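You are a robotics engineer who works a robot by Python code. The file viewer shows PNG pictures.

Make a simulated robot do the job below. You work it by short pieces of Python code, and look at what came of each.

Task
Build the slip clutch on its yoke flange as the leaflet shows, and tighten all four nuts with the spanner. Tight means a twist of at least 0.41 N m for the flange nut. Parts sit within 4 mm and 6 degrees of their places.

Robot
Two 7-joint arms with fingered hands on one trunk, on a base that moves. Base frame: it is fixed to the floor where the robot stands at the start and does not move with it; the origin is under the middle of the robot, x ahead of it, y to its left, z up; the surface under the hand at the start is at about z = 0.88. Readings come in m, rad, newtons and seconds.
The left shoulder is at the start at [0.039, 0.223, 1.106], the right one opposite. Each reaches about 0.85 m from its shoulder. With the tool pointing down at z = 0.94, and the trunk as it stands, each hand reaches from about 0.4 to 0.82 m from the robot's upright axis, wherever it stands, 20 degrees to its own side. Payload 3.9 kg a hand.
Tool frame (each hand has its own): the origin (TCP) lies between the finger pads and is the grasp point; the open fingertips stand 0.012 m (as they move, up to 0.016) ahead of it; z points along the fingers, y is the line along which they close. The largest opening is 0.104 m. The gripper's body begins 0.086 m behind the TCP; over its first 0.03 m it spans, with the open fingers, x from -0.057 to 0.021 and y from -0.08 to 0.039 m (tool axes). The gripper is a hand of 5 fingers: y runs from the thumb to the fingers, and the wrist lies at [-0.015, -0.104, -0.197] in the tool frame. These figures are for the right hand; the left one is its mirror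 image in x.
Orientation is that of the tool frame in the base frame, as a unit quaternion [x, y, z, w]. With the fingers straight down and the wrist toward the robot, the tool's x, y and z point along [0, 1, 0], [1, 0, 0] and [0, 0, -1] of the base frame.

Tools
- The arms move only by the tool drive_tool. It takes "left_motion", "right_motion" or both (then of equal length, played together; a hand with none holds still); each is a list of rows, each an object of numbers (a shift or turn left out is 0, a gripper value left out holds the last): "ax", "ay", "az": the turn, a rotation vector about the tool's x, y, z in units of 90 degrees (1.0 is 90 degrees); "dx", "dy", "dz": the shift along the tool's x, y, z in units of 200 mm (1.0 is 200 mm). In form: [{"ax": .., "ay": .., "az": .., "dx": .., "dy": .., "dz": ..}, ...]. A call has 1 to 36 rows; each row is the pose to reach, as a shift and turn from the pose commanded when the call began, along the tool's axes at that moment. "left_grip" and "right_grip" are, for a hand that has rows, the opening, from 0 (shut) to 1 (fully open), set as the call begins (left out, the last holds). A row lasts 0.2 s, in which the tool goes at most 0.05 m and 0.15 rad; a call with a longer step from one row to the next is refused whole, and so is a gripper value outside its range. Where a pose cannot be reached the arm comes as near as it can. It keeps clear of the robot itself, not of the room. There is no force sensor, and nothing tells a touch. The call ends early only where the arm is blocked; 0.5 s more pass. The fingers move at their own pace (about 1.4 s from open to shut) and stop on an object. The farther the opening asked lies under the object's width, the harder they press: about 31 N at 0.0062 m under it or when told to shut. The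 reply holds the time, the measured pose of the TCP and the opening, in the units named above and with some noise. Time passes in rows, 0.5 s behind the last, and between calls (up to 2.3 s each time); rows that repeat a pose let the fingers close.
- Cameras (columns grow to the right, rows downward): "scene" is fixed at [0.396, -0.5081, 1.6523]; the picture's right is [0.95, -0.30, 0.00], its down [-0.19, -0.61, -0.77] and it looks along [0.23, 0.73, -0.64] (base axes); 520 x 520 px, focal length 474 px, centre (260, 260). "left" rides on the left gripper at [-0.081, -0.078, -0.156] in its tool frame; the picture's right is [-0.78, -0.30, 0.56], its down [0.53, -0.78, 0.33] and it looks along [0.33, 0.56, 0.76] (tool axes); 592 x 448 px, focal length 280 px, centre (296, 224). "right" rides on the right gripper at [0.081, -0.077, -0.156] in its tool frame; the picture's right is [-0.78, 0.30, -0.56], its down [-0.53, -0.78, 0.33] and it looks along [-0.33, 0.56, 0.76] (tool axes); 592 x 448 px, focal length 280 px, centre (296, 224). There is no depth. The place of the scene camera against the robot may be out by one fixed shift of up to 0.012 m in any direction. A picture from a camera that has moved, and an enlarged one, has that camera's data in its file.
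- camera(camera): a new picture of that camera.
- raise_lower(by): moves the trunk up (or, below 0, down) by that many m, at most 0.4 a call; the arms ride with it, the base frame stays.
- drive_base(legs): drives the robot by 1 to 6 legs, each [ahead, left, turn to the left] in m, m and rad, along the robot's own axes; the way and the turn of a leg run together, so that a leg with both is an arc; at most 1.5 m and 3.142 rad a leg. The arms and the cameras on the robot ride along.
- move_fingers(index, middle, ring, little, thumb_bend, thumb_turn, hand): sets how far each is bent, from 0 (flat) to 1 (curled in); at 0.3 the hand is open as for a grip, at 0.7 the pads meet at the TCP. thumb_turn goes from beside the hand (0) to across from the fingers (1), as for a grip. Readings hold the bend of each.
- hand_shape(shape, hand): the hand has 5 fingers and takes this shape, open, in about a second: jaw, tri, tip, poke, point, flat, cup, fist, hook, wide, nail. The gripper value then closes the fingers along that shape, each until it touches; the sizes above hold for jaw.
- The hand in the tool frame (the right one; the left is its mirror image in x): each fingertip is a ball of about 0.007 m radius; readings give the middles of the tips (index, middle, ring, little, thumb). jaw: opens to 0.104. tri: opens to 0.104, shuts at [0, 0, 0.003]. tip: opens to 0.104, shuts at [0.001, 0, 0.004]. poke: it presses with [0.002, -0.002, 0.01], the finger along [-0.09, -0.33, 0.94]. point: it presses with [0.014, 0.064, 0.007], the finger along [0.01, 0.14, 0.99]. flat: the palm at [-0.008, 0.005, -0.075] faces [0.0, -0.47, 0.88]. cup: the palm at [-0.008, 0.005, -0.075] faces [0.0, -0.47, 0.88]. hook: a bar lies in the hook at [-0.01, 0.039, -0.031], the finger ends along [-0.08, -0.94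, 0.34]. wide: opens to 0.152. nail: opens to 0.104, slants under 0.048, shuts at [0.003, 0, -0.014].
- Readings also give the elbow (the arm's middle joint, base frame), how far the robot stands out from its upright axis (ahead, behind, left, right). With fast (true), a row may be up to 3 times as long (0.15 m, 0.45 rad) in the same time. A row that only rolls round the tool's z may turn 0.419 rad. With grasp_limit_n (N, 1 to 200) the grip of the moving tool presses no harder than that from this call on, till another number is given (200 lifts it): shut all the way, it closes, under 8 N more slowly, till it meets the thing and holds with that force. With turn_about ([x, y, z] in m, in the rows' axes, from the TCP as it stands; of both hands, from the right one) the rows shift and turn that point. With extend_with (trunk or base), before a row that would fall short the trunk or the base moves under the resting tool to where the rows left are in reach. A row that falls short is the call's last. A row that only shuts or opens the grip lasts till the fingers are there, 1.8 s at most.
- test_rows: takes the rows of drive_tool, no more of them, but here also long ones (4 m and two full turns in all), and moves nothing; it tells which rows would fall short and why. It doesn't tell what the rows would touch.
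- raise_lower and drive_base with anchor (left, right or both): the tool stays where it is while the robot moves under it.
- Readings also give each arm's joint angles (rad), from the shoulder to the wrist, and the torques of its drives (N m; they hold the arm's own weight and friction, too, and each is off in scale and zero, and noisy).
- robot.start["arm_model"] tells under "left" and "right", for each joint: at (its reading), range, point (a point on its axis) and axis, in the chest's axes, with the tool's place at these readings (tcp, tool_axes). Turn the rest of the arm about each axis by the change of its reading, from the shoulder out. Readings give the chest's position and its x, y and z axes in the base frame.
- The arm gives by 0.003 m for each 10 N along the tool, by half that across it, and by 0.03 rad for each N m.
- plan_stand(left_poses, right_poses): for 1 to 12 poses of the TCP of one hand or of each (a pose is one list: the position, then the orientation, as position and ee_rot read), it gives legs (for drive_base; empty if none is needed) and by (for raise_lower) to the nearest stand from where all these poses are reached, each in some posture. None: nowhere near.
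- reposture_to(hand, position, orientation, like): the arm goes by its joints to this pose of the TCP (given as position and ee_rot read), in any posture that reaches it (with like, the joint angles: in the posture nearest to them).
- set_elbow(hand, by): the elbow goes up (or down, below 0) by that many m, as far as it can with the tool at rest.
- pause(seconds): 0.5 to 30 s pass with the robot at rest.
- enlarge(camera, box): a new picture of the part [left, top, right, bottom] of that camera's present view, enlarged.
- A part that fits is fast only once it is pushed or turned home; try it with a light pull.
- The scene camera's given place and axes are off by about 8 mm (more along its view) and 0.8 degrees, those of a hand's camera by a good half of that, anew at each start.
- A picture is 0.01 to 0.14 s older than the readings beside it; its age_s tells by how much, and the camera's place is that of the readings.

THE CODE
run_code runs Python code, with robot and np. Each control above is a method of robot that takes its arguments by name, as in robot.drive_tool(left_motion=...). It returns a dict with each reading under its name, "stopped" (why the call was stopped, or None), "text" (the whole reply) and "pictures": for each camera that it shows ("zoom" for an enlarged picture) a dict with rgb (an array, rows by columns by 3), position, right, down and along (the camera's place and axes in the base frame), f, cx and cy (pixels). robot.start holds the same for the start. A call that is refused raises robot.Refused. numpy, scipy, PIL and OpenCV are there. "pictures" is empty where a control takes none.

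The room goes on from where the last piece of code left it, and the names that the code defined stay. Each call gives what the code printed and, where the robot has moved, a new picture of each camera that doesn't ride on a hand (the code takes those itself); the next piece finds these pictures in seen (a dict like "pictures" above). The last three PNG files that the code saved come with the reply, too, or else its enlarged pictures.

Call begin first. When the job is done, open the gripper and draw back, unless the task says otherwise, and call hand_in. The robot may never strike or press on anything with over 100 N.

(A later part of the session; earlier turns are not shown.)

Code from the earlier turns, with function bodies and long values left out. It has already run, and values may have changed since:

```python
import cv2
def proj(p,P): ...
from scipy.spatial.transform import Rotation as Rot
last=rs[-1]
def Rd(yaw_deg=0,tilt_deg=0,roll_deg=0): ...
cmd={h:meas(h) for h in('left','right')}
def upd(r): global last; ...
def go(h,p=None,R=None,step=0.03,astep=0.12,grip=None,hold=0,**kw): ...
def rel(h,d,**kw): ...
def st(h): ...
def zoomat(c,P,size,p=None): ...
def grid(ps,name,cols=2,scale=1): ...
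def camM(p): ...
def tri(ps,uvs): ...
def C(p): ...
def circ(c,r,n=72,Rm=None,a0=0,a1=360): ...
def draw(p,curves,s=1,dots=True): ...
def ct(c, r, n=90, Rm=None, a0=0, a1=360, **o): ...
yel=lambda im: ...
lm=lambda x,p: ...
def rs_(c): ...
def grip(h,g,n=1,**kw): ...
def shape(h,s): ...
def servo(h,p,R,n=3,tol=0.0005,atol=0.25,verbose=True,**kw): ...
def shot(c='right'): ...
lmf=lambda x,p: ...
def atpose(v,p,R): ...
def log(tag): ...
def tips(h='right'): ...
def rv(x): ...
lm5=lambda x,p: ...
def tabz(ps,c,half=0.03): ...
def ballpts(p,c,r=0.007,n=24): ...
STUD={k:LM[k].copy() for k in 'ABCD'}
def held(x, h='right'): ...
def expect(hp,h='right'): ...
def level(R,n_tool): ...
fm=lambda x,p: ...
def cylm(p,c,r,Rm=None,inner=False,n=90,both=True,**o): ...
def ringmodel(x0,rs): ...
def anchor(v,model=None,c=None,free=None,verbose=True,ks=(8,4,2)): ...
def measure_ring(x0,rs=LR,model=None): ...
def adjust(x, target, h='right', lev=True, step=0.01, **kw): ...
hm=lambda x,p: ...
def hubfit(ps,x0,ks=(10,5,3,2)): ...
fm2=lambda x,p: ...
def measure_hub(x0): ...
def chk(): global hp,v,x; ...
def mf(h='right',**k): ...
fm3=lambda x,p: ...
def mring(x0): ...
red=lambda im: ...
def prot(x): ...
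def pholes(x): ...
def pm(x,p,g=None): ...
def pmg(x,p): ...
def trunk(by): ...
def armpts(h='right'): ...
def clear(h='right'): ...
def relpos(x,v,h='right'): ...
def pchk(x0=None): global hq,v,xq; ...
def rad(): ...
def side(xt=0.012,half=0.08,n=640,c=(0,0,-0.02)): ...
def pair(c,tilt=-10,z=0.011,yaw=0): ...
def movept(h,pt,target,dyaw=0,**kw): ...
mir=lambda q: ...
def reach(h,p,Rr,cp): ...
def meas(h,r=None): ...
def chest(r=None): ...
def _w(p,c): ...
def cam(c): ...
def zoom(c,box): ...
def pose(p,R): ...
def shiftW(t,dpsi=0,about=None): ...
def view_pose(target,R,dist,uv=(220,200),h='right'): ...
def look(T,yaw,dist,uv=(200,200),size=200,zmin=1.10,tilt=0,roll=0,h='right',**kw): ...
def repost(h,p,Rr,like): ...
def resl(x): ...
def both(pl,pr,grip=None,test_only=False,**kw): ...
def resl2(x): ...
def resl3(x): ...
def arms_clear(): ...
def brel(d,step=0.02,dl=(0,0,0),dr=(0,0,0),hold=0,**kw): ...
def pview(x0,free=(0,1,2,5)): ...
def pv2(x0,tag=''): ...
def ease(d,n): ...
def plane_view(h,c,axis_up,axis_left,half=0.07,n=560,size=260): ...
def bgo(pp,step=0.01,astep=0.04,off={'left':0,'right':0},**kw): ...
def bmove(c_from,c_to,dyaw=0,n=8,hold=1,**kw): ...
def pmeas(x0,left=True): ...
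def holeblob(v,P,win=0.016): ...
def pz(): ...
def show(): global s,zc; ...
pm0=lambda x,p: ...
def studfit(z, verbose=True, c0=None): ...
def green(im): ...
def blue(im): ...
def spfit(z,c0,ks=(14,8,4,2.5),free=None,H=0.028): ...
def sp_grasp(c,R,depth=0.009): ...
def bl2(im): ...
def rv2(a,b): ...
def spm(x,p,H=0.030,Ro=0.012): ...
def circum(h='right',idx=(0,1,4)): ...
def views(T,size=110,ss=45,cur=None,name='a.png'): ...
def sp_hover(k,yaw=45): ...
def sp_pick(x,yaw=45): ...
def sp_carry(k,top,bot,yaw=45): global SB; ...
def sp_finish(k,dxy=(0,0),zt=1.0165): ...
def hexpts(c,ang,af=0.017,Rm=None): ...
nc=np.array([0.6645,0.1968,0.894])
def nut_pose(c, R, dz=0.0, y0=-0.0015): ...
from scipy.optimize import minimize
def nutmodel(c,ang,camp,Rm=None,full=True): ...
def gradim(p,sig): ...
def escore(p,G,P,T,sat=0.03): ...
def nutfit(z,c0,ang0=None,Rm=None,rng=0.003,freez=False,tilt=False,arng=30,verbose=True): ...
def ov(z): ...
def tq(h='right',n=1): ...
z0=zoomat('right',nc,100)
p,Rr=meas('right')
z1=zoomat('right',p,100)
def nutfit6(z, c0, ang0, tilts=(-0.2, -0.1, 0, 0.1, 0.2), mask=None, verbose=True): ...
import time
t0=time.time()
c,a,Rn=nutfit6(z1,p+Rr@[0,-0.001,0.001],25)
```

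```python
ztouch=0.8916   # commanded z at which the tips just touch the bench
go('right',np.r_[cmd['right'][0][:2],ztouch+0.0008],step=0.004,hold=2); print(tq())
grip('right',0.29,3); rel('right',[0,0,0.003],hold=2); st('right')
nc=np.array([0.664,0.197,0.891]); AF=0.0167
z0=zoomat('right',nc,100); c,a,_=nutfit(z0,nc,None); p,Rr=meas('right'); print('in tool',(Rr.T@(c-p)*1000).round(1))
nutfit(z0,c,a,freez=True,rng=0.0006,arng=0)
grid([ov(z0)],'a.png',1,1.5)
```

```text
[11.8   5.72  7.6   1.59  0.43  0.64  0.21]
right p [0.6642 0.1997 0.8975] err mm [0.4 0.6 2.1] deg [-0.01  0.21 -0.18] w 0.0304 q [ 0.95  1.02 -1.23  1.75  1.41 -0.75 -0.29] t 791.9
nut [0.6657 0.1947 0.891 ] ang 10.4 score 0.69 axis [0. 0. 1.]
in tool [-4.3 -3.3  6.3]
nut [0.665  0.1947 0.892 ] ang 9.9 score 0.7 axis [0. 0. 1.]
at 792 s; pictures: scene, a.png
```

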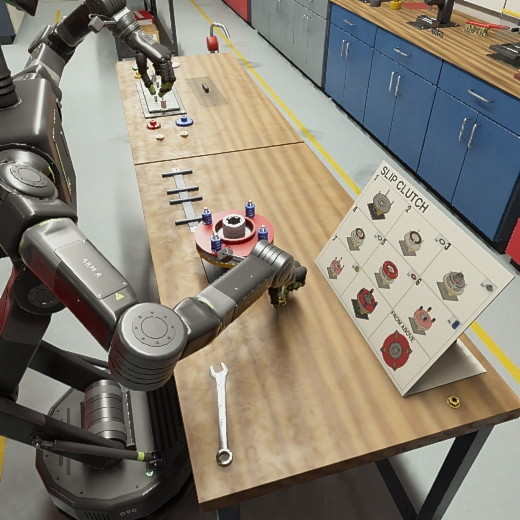

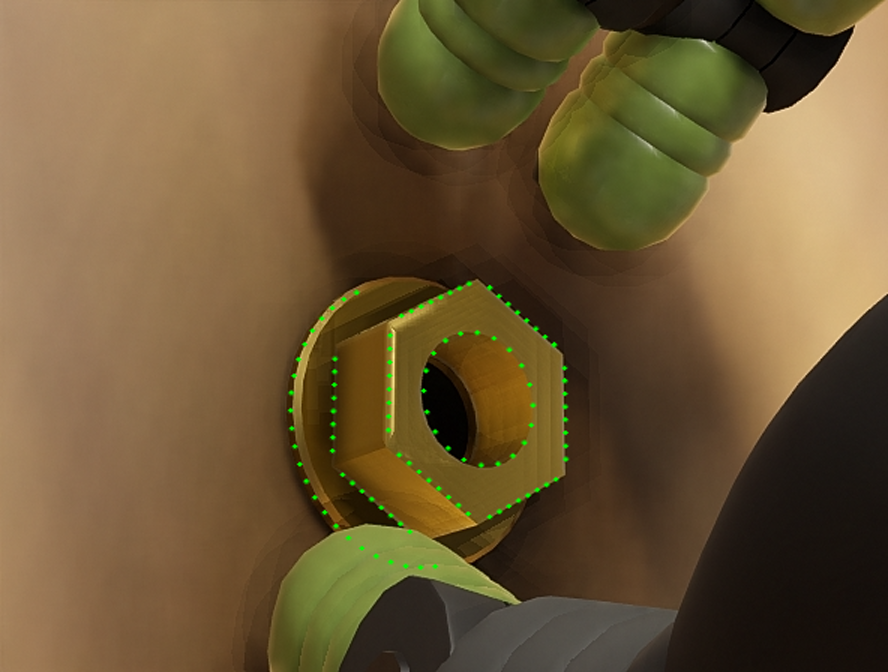

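```python
p0,R0=cmd['right']
ncmd=p0+R0@np.array([-0.004,-0.0035,0.0055])     # nut in command space
R=Rd(40,-3)
pt=ncmd-R@np.array([-0.002,-0.0022,0.0055])
go('right',pt,R,hold=1); go('right',np.r_[pt[:2],ztouch+0.0016],R,step=0.002,hold=2); st('right'); print(tq())
z0=zoomat('right',nc,100); c,a,_=nutfit(z0,c,10,arng=8); p,Rr=meas('right'); print('in tool',(Rr.T@(c-p)*1000).round(1))
grip('right',0.0,1,grasp_limit_n=6); grip('right',0.0,4); st('right'); print(last['right_fingertips'],tq())
rel('right',[0,0,0.012],step=0.004,hold=2); st('right'); print(last['right_fingertips'],tq())
p,Rr=meas('right'); z1=zoomat('right',p,100)
c,a,Rn=nutfit6(z1,p+Rr@[-0.002,-0.002,0.002],10); print('in tool',(Rr.T@(c-p)*1000).round(1))
grid([ov(z0),ov(z1)],'a.png',2,1.3)
```

```text
right p [0.665  0.1964 0.8934] err mm [-0.1 -0.4  0.2] deg [-0.06 -0.21 -0.32] w 0.0304 q [ 0.92  1.03 -1.23  1.82  1.13 -0.73  0.1 ] t 793.7
[10.88  5.58  7.15  1.02  0.16  0.79  0.15]
nut [0.6658 0.1945 0.891 ] ang 9.8 score 0.74 axis [0. 0. 1.]
in tool [-2.  -0.7  2.4]
right p [0.6646 0.1964 0.8934] err mm [-0.5 -0.4  0.2] deg [ 0.09  0.1  -0.31] w 0.0102 q [ 0.92  1.03 -1.23  1.82  1.14 -0.73  0.09] t 796.8
[[0.0093, 0.0083, 0.0028], [-0.009, 0.0118, 0.0044], [-0.0251, -0.0046, -0.0629], [-0.0369, -0.0061, -0.0681], [0.0002, -0.0139, 0.0034]] [10.45  5.7   5.92  0.79  0.3   0.21  0.1 ]
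right p [0.6633 0.1957 0.906 ] err mm [-1.8 -1.1  0.8] deg [-0.03  0.4  -0.2 ] w 0.0 q [ 0.93  1.04 -1.22  1.84  1.15 -0.76  0.1 ] t 798.3
[[0.0081, 0.0043, 0.0034], [-0.0085, 0.0039, 0.0037], [-0.0243, -0.0068, -0.0558], [-0.0366, -0.0081, -0.0617], [-0.0008, -0.0064, 0.0033]] [11.64  5.3   7.5   1.26  0.25  0.7   0.19]
nut [0.6576 0.1916 0.9039] ang 4.7 score [np.float64(0.3), np.float64(0.27), np.float64(0.25), np.float64(0.23), np.float64(0.16)] axis [0.015 0.028 0.999] tilt 1.8
in tool [ 0.5 -7.1  1.8]
at 798 s; pictures: scene, a.png
```

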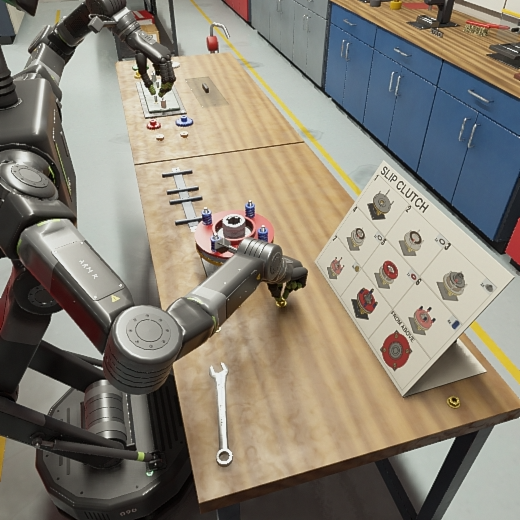

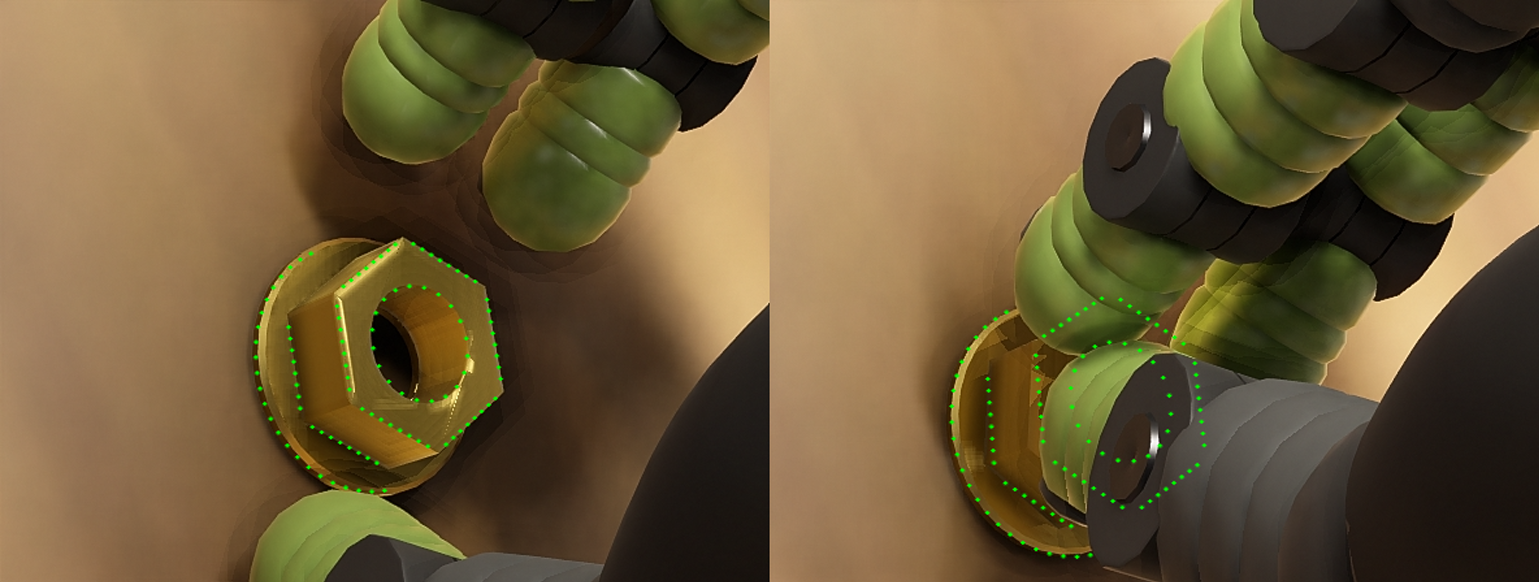

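```python
rel('right',[0,0,0.003],grip=0.3,hold=4)
z0=zoomat('right',nc,100); c,a,_=nutfit(z0,c*0+[0.6655,0.1945,0.891],None,rng=0.004); p,Rr=meas('right'); it=Rr.T@(c-p); print('in tool',(it*1000).round(1),last['right_fingertips'])
ncmd=cmd['right'][0]+cmd['right'][1]@it
def nearest(a,y,per=60): return y+((a-y+per/2)%per-per/2)
yaw=nearest(a+30,45); R=Rd(yaw,1.0); print(yaw)
pt=ncmd-R@np.array([-0.0015,-0.0015,it[2]])
go('right',np.r_[pt[:2],0.8945],R,step=0.004,hold=2)
def touch(h='right',step=0.0005,n=14,thr=0.12,verbose=True):
    b=[tq(h)[4:6]]
    for i in range(n):
        rel(h,[0,0,-step],hold=1); t=tq(h)[4:6]; d=np.linalg.norm(t-np.mean(b[:3],0))
        if verbose: print(cmd[h][0][2].round(4),meas(h)[0][2].round(4),t,d.round(2))
        if d>thr: return True
        b.append(t)
    return False
touch(); print(last['right_fingertips'])
z0=zoomat('right',nc,100); c,a,_=nutfit(z0,c,a,arng=8); p,Rr=meas('right'); print('in tool',(Rr.T@(c-p)*1000).round(1))
zs=zoomat('scene',nc,40)
grid([ov(z0),zs],'a.png',2,1.3)
```

```text
nut [0.6656 0.192  0.891 ] ang -3.8 score 0.69 axis [0. 0. 1.]
in tool [-3.3 -2.5 17.9] [[0.0091, 0.0233, 0.0039], [-0.0087, 0.0232, 0.004], [-0.0243, -0.0068, -0.0558], [-0.0366, -0.0081, -0.0617], [0.0001, -0.0236, 0.0023]]
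26.232852225718574
0.894 0.8937 [-0.05  0.56] 0.08
0.8935 0.895 [0.05 0.57] 0.11
0.893 0.8928 [-0.04  0.62] 0.09
0.8925 0.8928 [0.02 0.52] 0.04
0.892 0.8931 [0.09 0.6 ] 0.12
[[0.0091, 0.0233, 0.0039], [-0.0087, 0.0232, 0.004], [-0.0243, -0.0068, -0.0558], [-0.0366, -0.0081, -0.0617], [0.0001, -0.0236, 0.0023]]
nut [0.6659 0.1903 0.891 ] ang -2.8 score 0.61 axis [0. 0. 1.]
in tool [-3.5 -2.7  2.1]
at 803 s; pictures: scene, a.png
```

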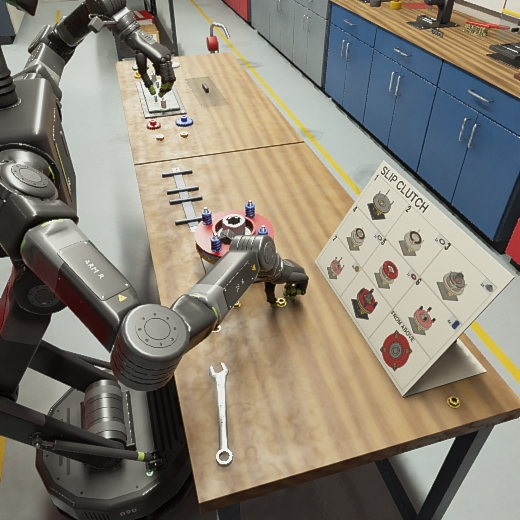

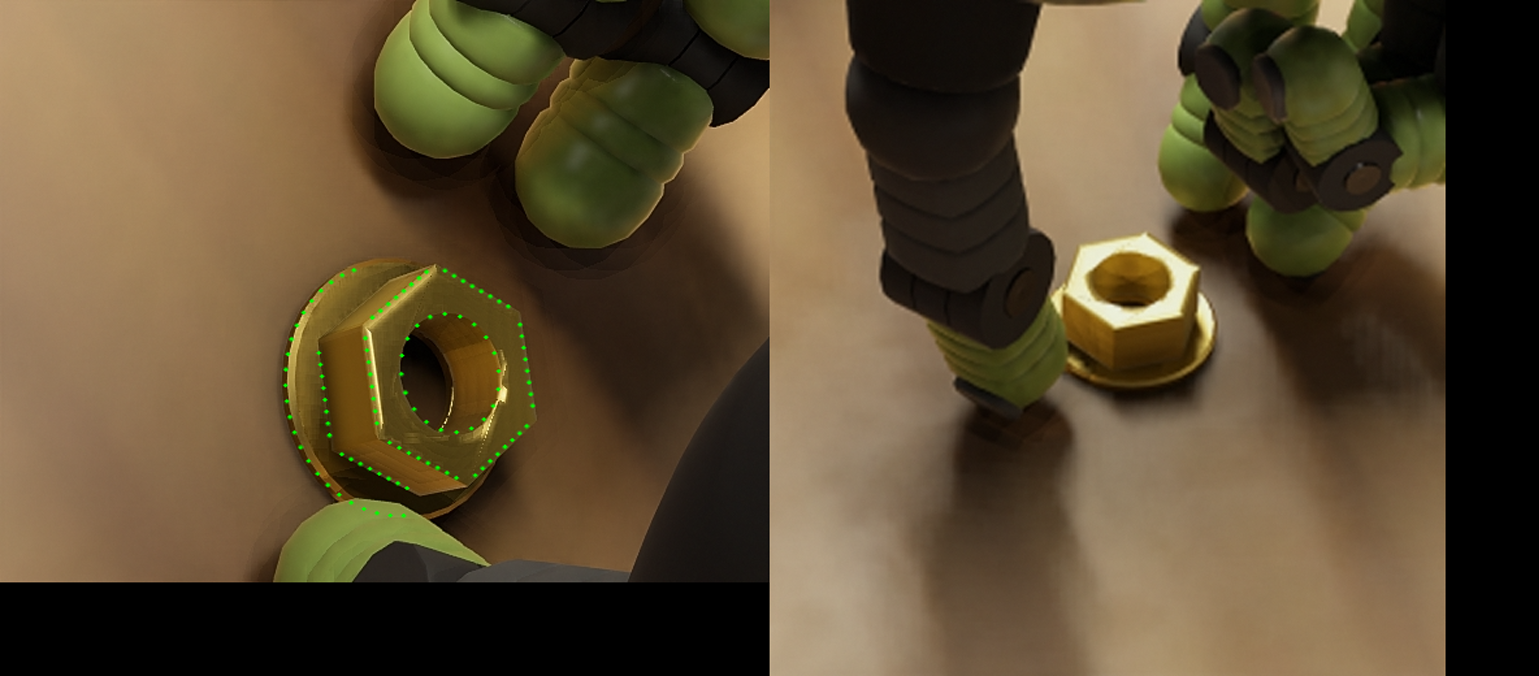

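```python
def touch(h='right',step=0.0005,n=14,thr=0.2,verbose=True):
    b=[tq(h)[5]]
    for i in range(n):
        rel(h,[0,0,-step],hold=1); t=tq(h)[5]; d=np.mean(b[:3])-t
        if verbose: print(cmd[h][0][2].round(4),meas(h)[0][2].round(4),tq(h)[[0,2,4,5]],d.round(2))
        if abs(d)>thr: return True
        b.append(t)
    return False
touch(n=8)
zs=zoomat('scene',nc,40); z0=zoomat('right',nc,100); grid([z0,zs],'a.png',2,1.3)
```

```text
0.8915 0.8932 [11.67  7.21  0.02  0.56] 0.04
0.891 0.8926 [10.7   6.79  0.03  0.52] 0.06
0.8905 0.8925 [10.1   6.06  0.04  0.16] 0.4
at 805 s; pictures: scene, a.png
```

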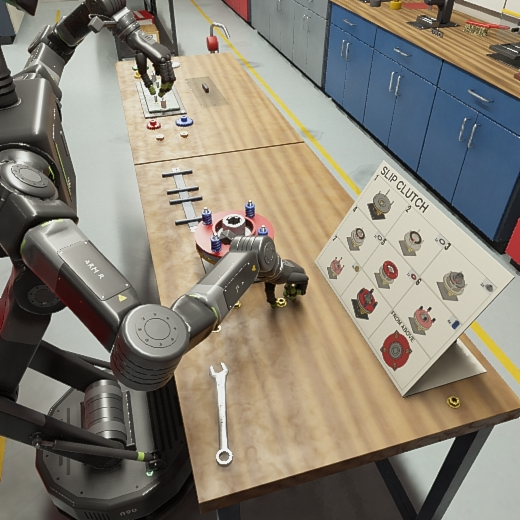

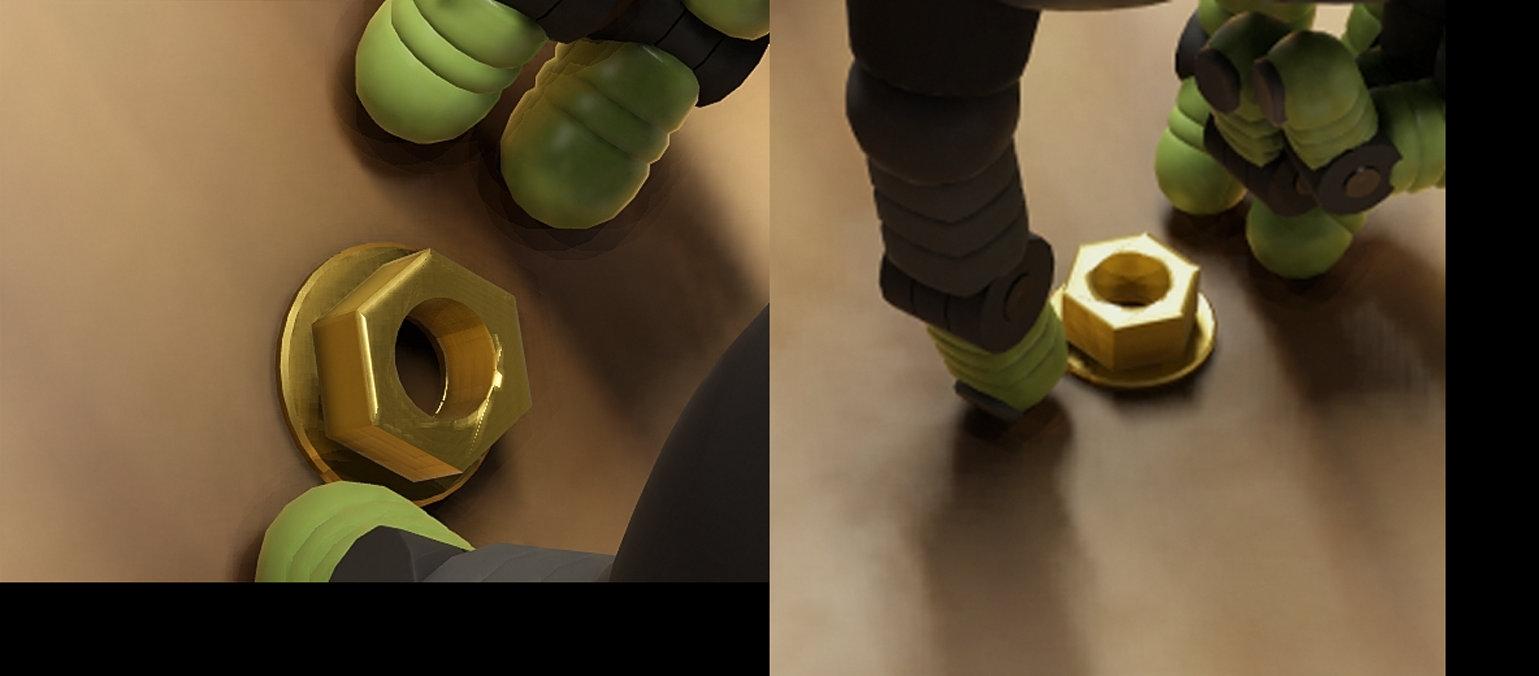

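```python
rel('right',[0,0,0.0003])
grip('right',0.0,1,grasp_limit_n=6); grip('right',0.0,4); st('right'); print(last['right_fingertips'],tq())
z0=zoomat('right',nc,100); zs0=zoomat('scene',nc,40)
rel('right',[0,0,0.012],step=0.004,hold=2); st('right'); print(last['right_fingertips'],tq())
p,Rr=meas('right'); z1=zoomat('right',p,100); zs=zoomat('scene',p,40)
c,a,Rn=nutfit6(z1,p+Rr@[-0.003,-0.002,0.002],-3); print('in tool',(Rr.T@(c-p)*1000).round(1))
grid([z0,zs0,ov(z1),zs],'a.png',2,1.2)
```

```text
right p [0.6668 0.1945 0.8916] err mm [-0.2 -0.9  0.8] deg [ 0.1  -0.15 -0.5 ] w 0.0094 q [ 0.92  0.99 -1.22  1.86  0.89 -0.89  0.5 ] t 807.9
[[0.0082, 0.0085, 0.0041], [-0.009, 0.0134, 0.0038], [-0.0251, -0.0052, -0.0642], [-0.0356, -0.0062, -0.0692], [0.0006, -0.0141, 0.0031]] [10.55  5.39  6.1   1.22  0.14  0.33  0.2 ]
right p [0.6669 0.1941 0.9011] err mm [-0.1 -1.3 -1.7] deg [ 0.16 -0.05 -0.5 ] w 0.0095 q [ 0.93  1.   -1.22  1.88  0.91 -0.91  0.49] t 809.0
[[0.0082, 0.0085, 0.0041], [-0.0082, 0.0131, 0.0038], [-0.0252, -0.0053, -0.0643], [-0.0373, -0.0059, -0.069], [0.0006, -0.0149, 0.0027]] [12.1   5.39  7.51  1.45  0.05  0.56  0.15]
nut [0.6697 0.1903 0.8991] ang -14.3 score [np.float64(0.4), np.float64(0.4), np.float64(0.4), np.float64(0.4), np.float64(0.39)] axis [0.077 0.049 0.996] tilt 5.3
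in tool [-4.7  0.9  2. ]
at 809 s; pictures: scene, a.png
```

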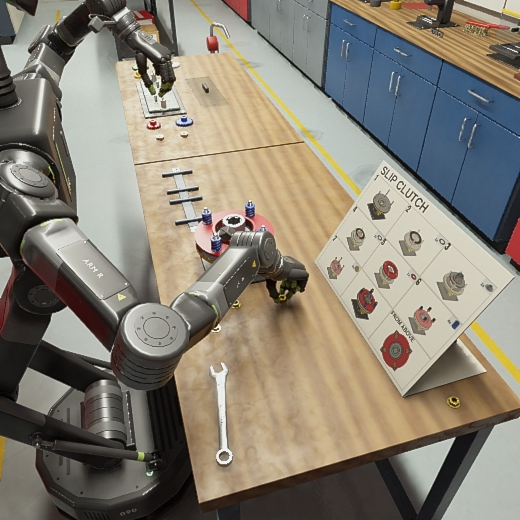

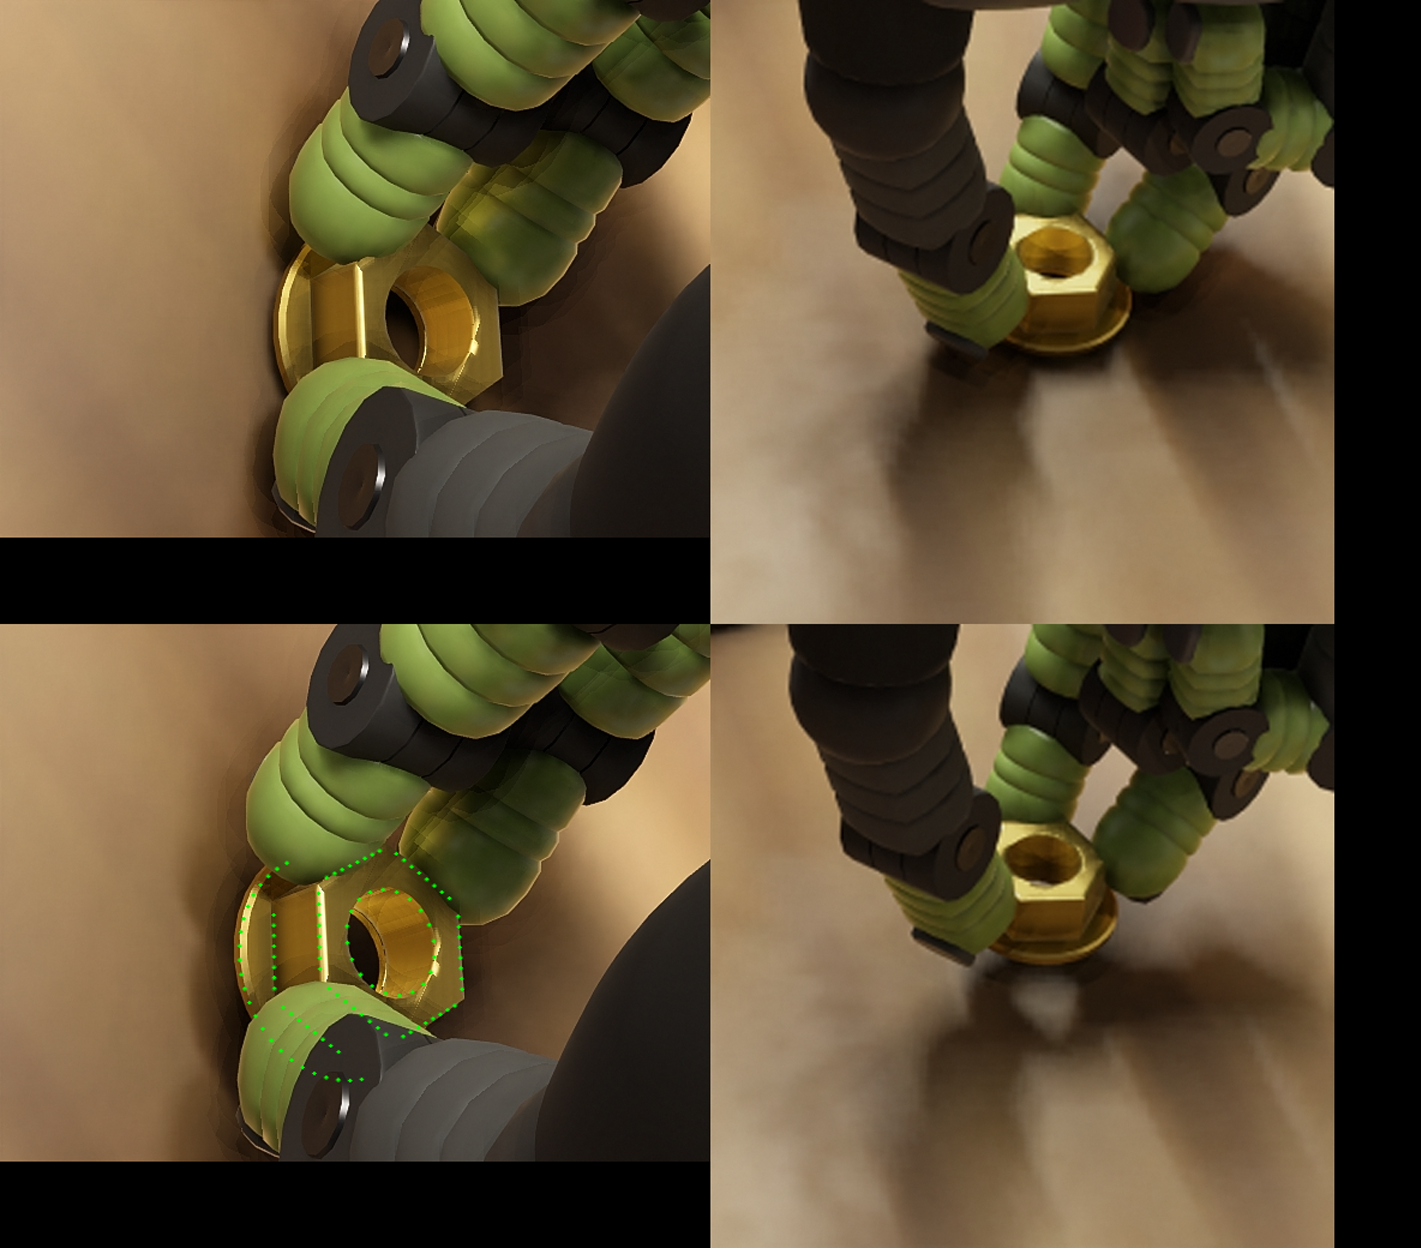

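```python
def maskG(z,pxmm,sigs=(0.3,0.12)):
    rgb=np.array(z['rgb']).astype(float); fing=(rgb[...,1]>rgb[...,0]*0.98)
    fing=cv2.dilate(cv2.morphologyEx(fing.astype(np.uint8),cv2.MORPH_OPEN,np.ones((5,5),np.uint8)),np.ones((9,9),np.uint8))>0
    return [tuple(g*~fing[...,None] for g in gradim(z,max(0.8,s*pxmm))) for s in sigs]
def nutjoint(zs_,c0,ang0,rng=4,tilts=(-1,0,1),verbose=True):
    # shared angle/tilt, separate lateral position for each view
    ps=[C(z) for z in zs_]; c0=np.array(c0,float)
    Gs=[maskG(z,p['f']/np.linalg.norm(p['position']-c0)/1000) for z,p in zip(zs_,ps)]
    offs=[]
    for p,G in zip(ps,Gs):
        P,T=nutmodel(c0,ang0,p['position'],None,True)
        g=np.arange(-rng,rng+.01,0.5)
        offs.append(max((escore(p,G[0],P+[dx/1000,dy/1000,0],T),dx,dy) for dx in g for dy in g)[1:])
    def f(x,l):
        Rr=rv2(x[1]*0.1,x[2]*0.1)
        return -np.mean([escore(p,G[l],*nutmodel(c0+np.r_[x[3+2*i:5+2*i],0]/1000,x[0]*10,p['position'],Rr)) for i,(p,G) in enumerate(zip(ps,Gs))])
    res=[]
    for tx in tilts:
        for ty in tilts:
            x=np.r_[ang0/10,tx*0.7,ty*0.7,np.ravel(offs)]
            for l,sg in ((0,0.3),(1,0.15)):
                s=minimize(f,x,args=(l,),method='Nelder-Mead',options=dict(initial_simplex=np.vstack([x,x+np.eye(len(x))*sg]),xatol=0.02,fatol=3e-4,maxfev=400)); x=s.x
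            res.append((s.fun,x))
    res.sort(key=lambda r:r[0]); x=res[0][1]; Rr=rv2(x[1]*0.1,x[2]*0.1)
    cs=[c0+np.r_[x[3+2*i:5+2*i],0]/1000 for i in range(len(ps))]
    for z,p,c in zip(zs_,ps,cs): z['ov']=nutmodel(c,x[0]*10,p['position'],Rr)[0]
    if verbose: print('ang',round(x[0]*10,1),'axis',Rr[:,2].round(3),'cs',np.round(cs,4).tolist(),[(round(-r[0],3),*np.round(rv2(r[1][1]*.1,r[1][2]*.1)[:2,2],3).tolist()) for r in res[:3]])
    return cs,x[0]*10,Rr
cs,a,Rn=nutjoint([z1,zs],c,-14)
for d in ([0.015,0,0],[-0.015,0,0],[0,-0.015,0],[0,0.015,0]): rel('right',d,hold=1)
upd(robot.pause(seconds=5)); st('right'); print(last['right_fingertips'])
p,Rr=meas('right'); z2=zoomat('right',p,100); zs2=zoomat('scene',p,40)
cs,a,Rn=nutjoint([z2,zs2],p+Rr@[-0.004,0,0.002],-14); print('in tool',(Rr.T@(cs[0]-p)*1000).round(1))
grid([ov(z1),ov(zs),ov(z2),ov(zs2)],'a.png',2,1.2)
```

```text
ang -10.8 axis [0.031 0.017 0.999] cs [[0.6697, 0.1903, 0.8991], [0.6687, 0.1938, 0.8991]] [(np.float64(0.429), 0.031, 0.017), (np.float64(0.429), 0.03, 0.019), (np.float64(0.428), 0.028, 0.02)]
right p [0.6679 0.1957 0.9037] err mm [0.9 0.3 0.9] deg [ 0.16 -0.05 -0.5 ] w 0.0092 q [ 0.93  0.99 -1.2   1.88  0.91 -0.92  0.49] t 817.3
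[[0.0082, 0.0085, 0.0041], [-0.0092, 0.0119, 0.0045], [-0.0249, -0.0054, -0.0631], [-0.0359, -0.006, -0.0695], [0.002, -0.014, 0.0028]]
ang -20.3 axis [0.069 0.051 0.996] cs [[0.6691, 0.1914, 0.9017], [0.6688, 0.1925, 0.9017]] [(np.float64(0.46), 0.069, 0.051), (np.float64(0.46), 0.074, 0.049), (np.float64(0.459), 0.069, 0.056)]
in tool [-4.4 -0.8  2. ]
at 817 s; pictures: scene, a.png
```

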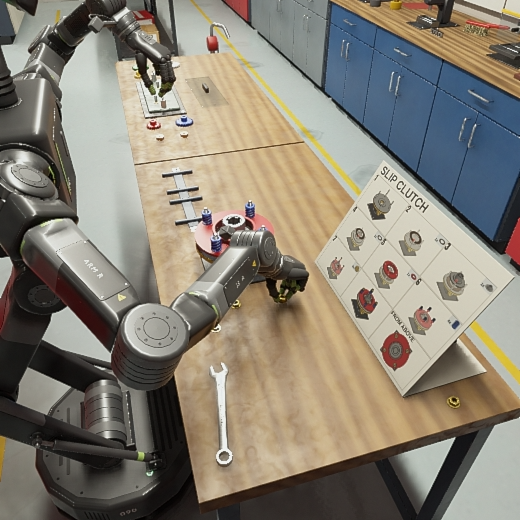

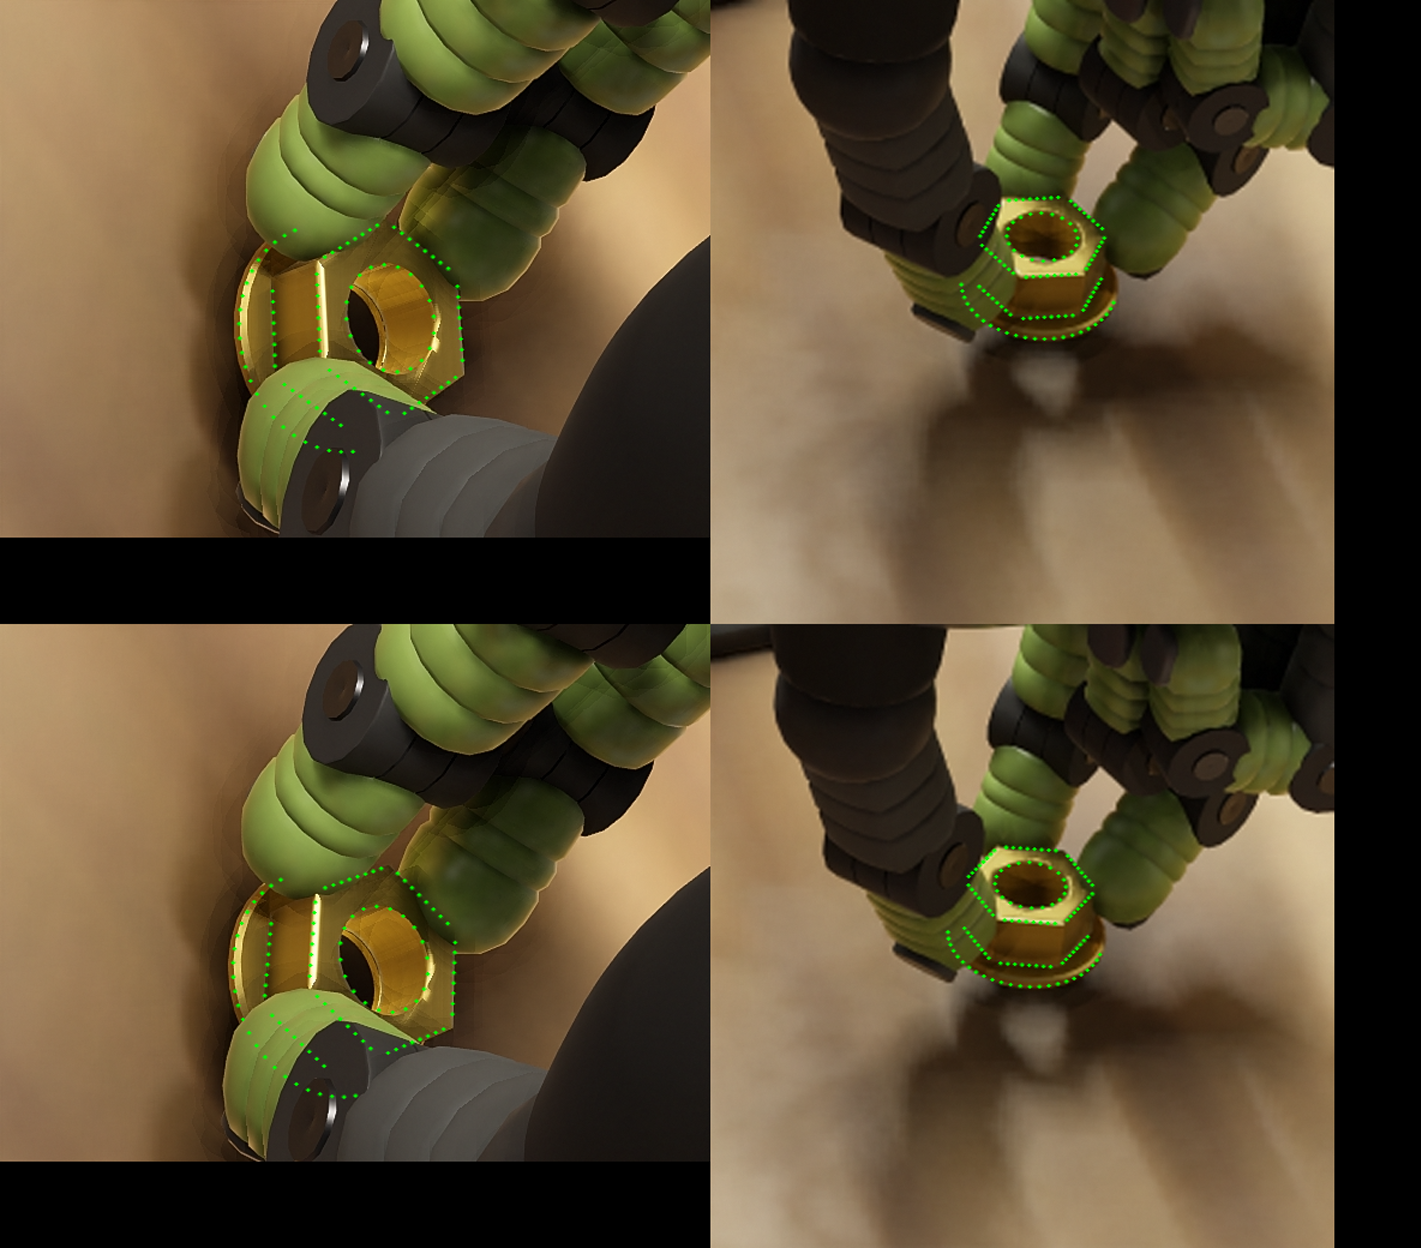

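```python
go('right',np.r_[cmd['right'][0][:2],0.8922],step=0.004,hold=1); print(tq())
grip('right',0.3,3); rel('right',[0,0,0.003],hold=2)
NT=np.array([-0.003,-0.002])   # apparent place of a centred nut in the tool frame
def nut_align(c0,yawpref,tilt=1.5,corner=True,a0=None,zc=0.8935):
    z0=zoomat('right',c0,100); c,a,_=nutfit(z0,c0,a0,rng=0.004); p,Rr=meas('right'); it=Rr.T@(c-p); print('in tool',(it*1000).round(1))
    ncmd=cmd['right'][0]+cmd['right'][1]@it
    yaw=nearest(a+(0 if corner else 30),yawpref); R=Rd(yaw,tilt)
    dz=cmd['right'][0][2]-zc
    pt=ncmd-R@np.r_[NT,it[2]-dz]
    go('right',np.r_[pt[:2],cmd['right'][0][2]],R); go('right',np.r_[pt[:2],zc],R,step=0.004,hold=2)
    z0=zoomat('right',c,100); c,a,_=nutfit(z0,c,a,arng=8); p,Rr=meas('right'); it=Rr.T@(c-p); print('yaw',yaw,'in tool',(it*1000).round(1))
    return c,a,it,z0
c,a,it,z0=nut_align(np.array([0.669,0.191,0.891]),35)
touch(n=10)
grip('right',0.0,1,grasp_limit_n=5); grip('right',0.0,3); st('right'); print(last['right_fingertips'],tq())
rel('right',[0,0,0.012],step=0.004,hold=2)
def inhand(a,ss=40):
    p,Rr=meas('right'); z2=zoomat('right',p,100); zs2=zoomat('scene',p,ss)
    cs,a,Rn=nutjoint([z2,zs2],p+Rr@[-0.003,-0.001,0.002],a); print('in tool',(Rr.T@(cs[0]-p)*1000).round(1),np.array(last['right_fingertips'])[[0,1,4]].tolist())
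    return cs,a,Rn,z2,zs2
cs,a,Rn,z1,zs1=inhand(a)
upd(robot.pause(seconds=8))
cs,a,Rn,z2,zs2=inhand(a)
grid([ov(z1),ov(zs1),ov(z2),ov(zs2)],'a.png',2,1.2)
```

```text
[10.74  4.72  6.79  1.42  0.06  0.48  0.25]
nut [0.6668 0.1903 0.891 ] ang 42.4 score 0.66 axis [0. 0. 1.]
in tool [-5.2 -3.2  4.9]
nut [0.6683 0.1907 0.891 ] ang 43.2 score 0.73 axis [0. 0. 1.]
yaw 42.37176563524656 in tool [-2.8  0.9  2.7]
0.893 0.8942 [11.69  7.22  0.29  0.65] 0.0
0.8925 0.8941 [12.13  7.55  0.3   0.65] 0.0
0.892 0.8922 [11.59  7.17  0.23  0.7 ] -0.05
0.8915 0.8921 [11.16  6.88  0.25  0.56] 0.09
0.891 0.8918 [11.8   7.1   0.37  0.43] 0.22
right p [0.665  0.1911 0.8922] err mm [-0.8 -1.8  1.2] deg [ 0.13  0.03 -0.43] w 0.0079 q [ 0.96  1.   -1.24  1.77  1.21 -0.82  0.  ] t 828.0
[[0.0091, 0.0101, 0.0033], [-0.0088, 0.0153, 0.0054], [-0.0248, -0.0059, -0.063], [-0.0368, -0.0058, -0.0687], [0.0006, -0.0122, 0.0034]] [11.13  4.98  6.59  1.13  0.35  0.52  0.18]
ang 50.2 axis [0.022 0.038 0.999] cs [[0.6691, 0.1888, 0.902], [0.6701, 0.1898, 0.902]] [(np.float64(0.361), 0.022, 0.038), (np.float64(0.357), 0.04, 0.038), (np.float64(0.354), 0.027, 0.038)]
in tool [-4.3  1.6  1.9] [[0.0091, 0.0101, 0.0033], [-0.009, 0.0153, 0.0036], [0.0006, -0.0122, 0.0034]]
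ang 56.4 axis [0.047 0.025 0.999] cs [[0.6694, 0.1888, 0.9016], [0.6705, 0.1899, 0.9016]] [(np.float64(0.369), 0.047, 0.025), (np.float64(0.368), 0.038, 0.038), (np.float64(0.365), 0.034, 0.053)]
in tool [-4.8  1.4  1.9] [[0.0091, 0.0101, 0.0033], [-0.009, 0.0153, 0.0036], [0.0006, -0.0122, 0.0034]]
at 837 s; pictures: scene, a.png
```

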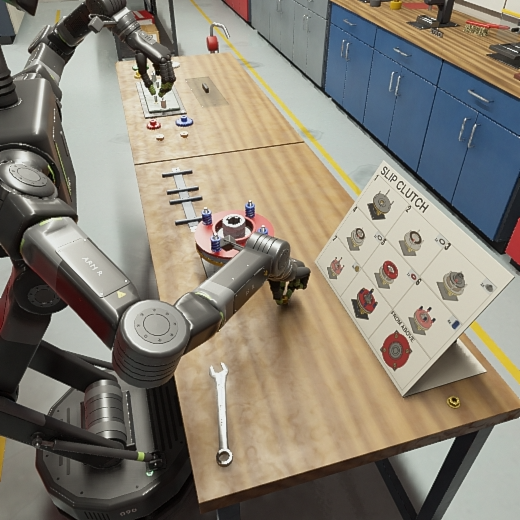

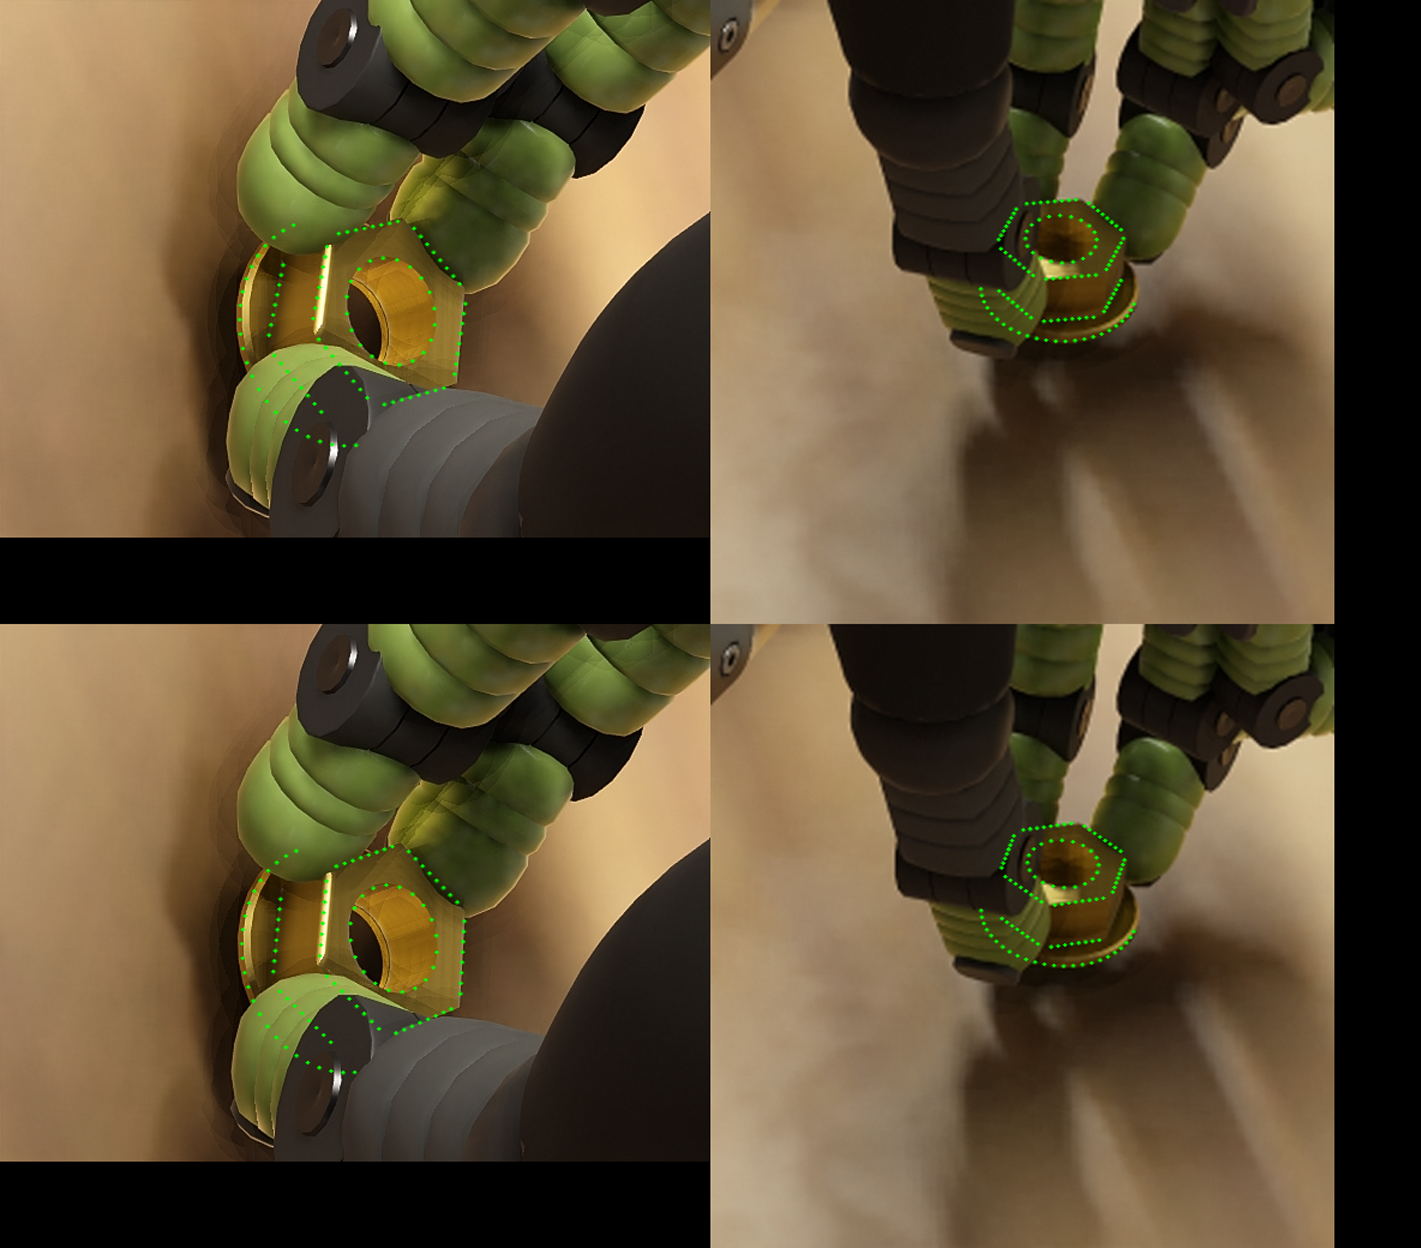

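```python
p,Rr=meas('right'); NTOOL=np.array([-0.003,0.0015,0.002]); AXT=Rr.T@Rn[:,2]; print(circum(),AXT)
a_rel=a-42.4
def levelR(R,axt):
    w=R@axt; v=np.cross(w,[0,0,1.]); s=np.linalg.norm(v); return Rot.from_rotvec(v/s*np.arcsin(s)).as_matrix()@R
R=levelR(Rd(42.4,1.5),AXT)
go('right',[0.665,0.19,1.075],step=0.025); 
tp=STUD['C']+[0,0,0.030]-R@NTOOL
go('right',[tp[0],tp[1],1.075],R,step=0.03); go('right',tp,R,step=0.01,hold=2); st('right')
def tipfit(z,c0,rng=0.004):
    p=C(z); pxmm=p['f']/np.linalg.norm(p['position']-c0)/1000; G=gradim(z,max(0.8,0.2*pxmm))
    P=circ(c0,0.0032,24); T=circ([0,0,0],1,24,None,90,450)
    d=p['position']-c0; az=np.degrees(np.arctan2(d[1],d[0]))
    s_=np.linspace(0.0045,0.009,4); 
    for sg in (1,-1):
        o=0.0049*np.array([np.cos(np.radians(az+90*sg)),np.sin(np.radians(az+90*sg)),0]); P=np.vstack([P,c0+o-np.outer(s_,[0,0,1])]); T=np.vstack([T,np.tile([0,0,1.],(4,1))])
    g=np.arange(-rng,rng+1e-9,0.0003); b=max((escore(p,G,P+[dx,dy,0],T),dx,dy) for dx in g for dy in g)
    x=np.array(b[1:])*1000; s=minimize(lambda x:-escore(p,G,P+np.r_[x/1000,0],T),x,method='Nelder-Mead',options=dict(initial_simplex=np.vstack([x,x+np.eye(2)*0.2]),xatol=0.01))
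    z['ov2']=P+np.r_[s.x/1000,0]; return c0+np.r_[s.x/1000,0],-s.fun
def relmeas(k,a,ss=45,size=110):
    p,Rr=meas('right'); n0=p+Rr@(NTOOL+[-0.0015,0,0]); mid=(n0+STUD[k])/2
    z=zoomat('right',mid,size); zs=zoomat('scene',mid,ss)
    cs,a,Rn=nutjoint([z,zs],n0,a,tilts=(0,))
    ts=[tipfit(v,STUD[k]) for v in (z,zs)]; print('tips',ts)
    ps=[C(z),C(zs)]
    N=tri(ps,[proj(q,c)[0] for q,c in zip(ps,cs)]); S=tri(ps,[proj(q,t[0])[0] for q,t in zip(ps,ts)])
    print('wrist rel',((cs[0]-ts[0][0])*1000).round(1),'scene rel',((cs[1]-ts[1][0])*1000).round(1),'tri rel',((N-S)*1000).round(1),'S',S.round(4))
    grid([draw(v,[v['ov'],v['ov2']]) for v in (z,zs)],'a.png',2,1.3)
    return N-S,a,Rn
d,a,Rn=relmeas('C',a)
```

```text
(array([-0.003 ,  0.002 ,  0.0034]), np.float64(0.014615773622806494)) [-0.0107  0.0264 -0.9996]
right p [0.6533 0.2976 1.0633] err mm [ 1.  -1.3  1.3] deg [ 0.12  0.23 -0.29] w 0.0078 q [ 1.32  0.85 -1.19  2.    1.23 -1.18  0.4 ] t 842.1
ang 57.0 axis [ 0.006 -0.021  1.   ] cs [[0.6585, 0.2946, 1.0614], [0.6585, 0.2963, 1.0614]] [(np.float64(0.409), 0.006, -0.021)]
tips [(array([0.656, 0.299, 1.03 ]), np.float64(0.8063697688666567)), (array([0.6555, 0.2983, 1.03  ]), np.float64(0.7575160136170547))]
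wrist rel [ 2.5 -4.4 31.3] scene rel [ 3.  -2.1 31.3] tri rel [ 2.  -4.2 32.6] S [0.6559 0.299  1.0297]
at 842 s; pictures: scene, a.png
```

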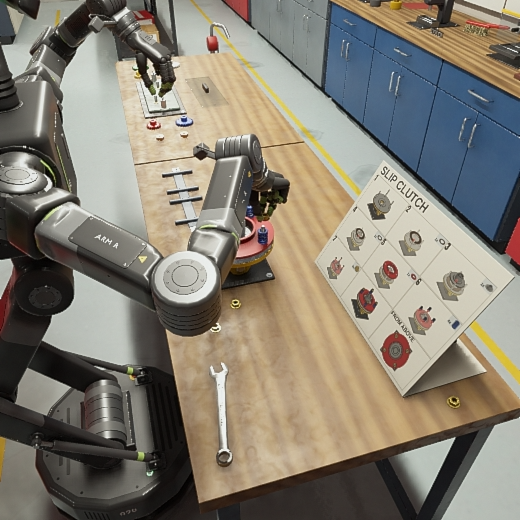

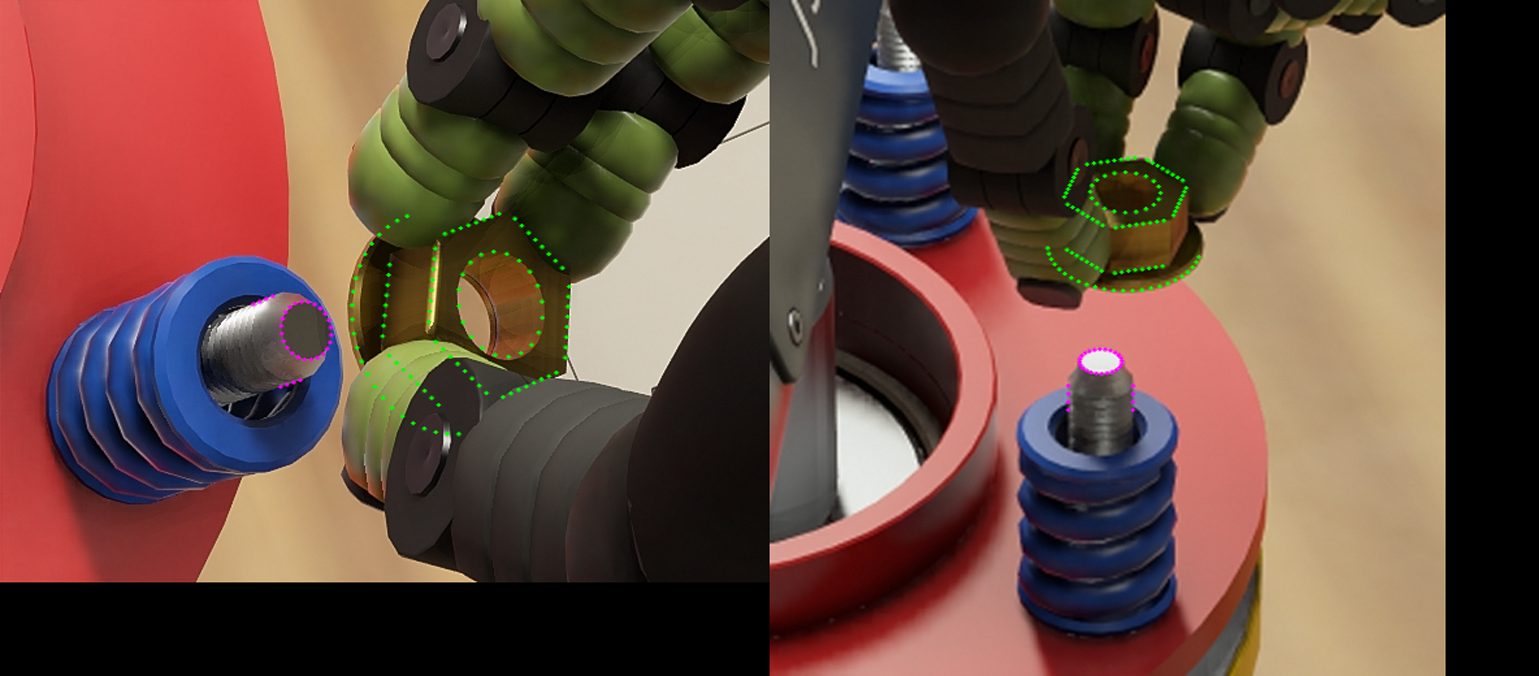

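```python
rel('right',[-0.002,0.0042,-0.004],step=0.003,hold=3); st('right')
d,a,Rn=relmeas('C',a)
```

```text
right p [0.651  0.3005 1.0586] err mm [ 0.7 -2.6  0.6] deg [ 0.12  0.23 -0.29] w 0.0103 q [ 1.31  0.84 -1.2   2.01  1.22 -1.18  0.41] t 843.6
ang 53.7 axis [-0.01  -0.001  1.   ] cs [[0.6573, 0.2986, 1.0567], [0.6566, 0.3019, 1.0567]] [(np.float64(0.405), -0.01, -0.001)]
tips [(array([0.6559, 0.2981, 1.03  ]), np.float64(0.4881391171484894)), (array([0.6557, 0.2987, 1.03  ]), np.float64(0.6868719425596032))]
wrist rel [ 1.4  0.5 26.6] scene rel [ 0.9  3.2 26.6] tri rel [ 0.   0.6 28.4] S [0.6556 0.2982 1.0304]
at 844 s; pictures: scene, a.png
```

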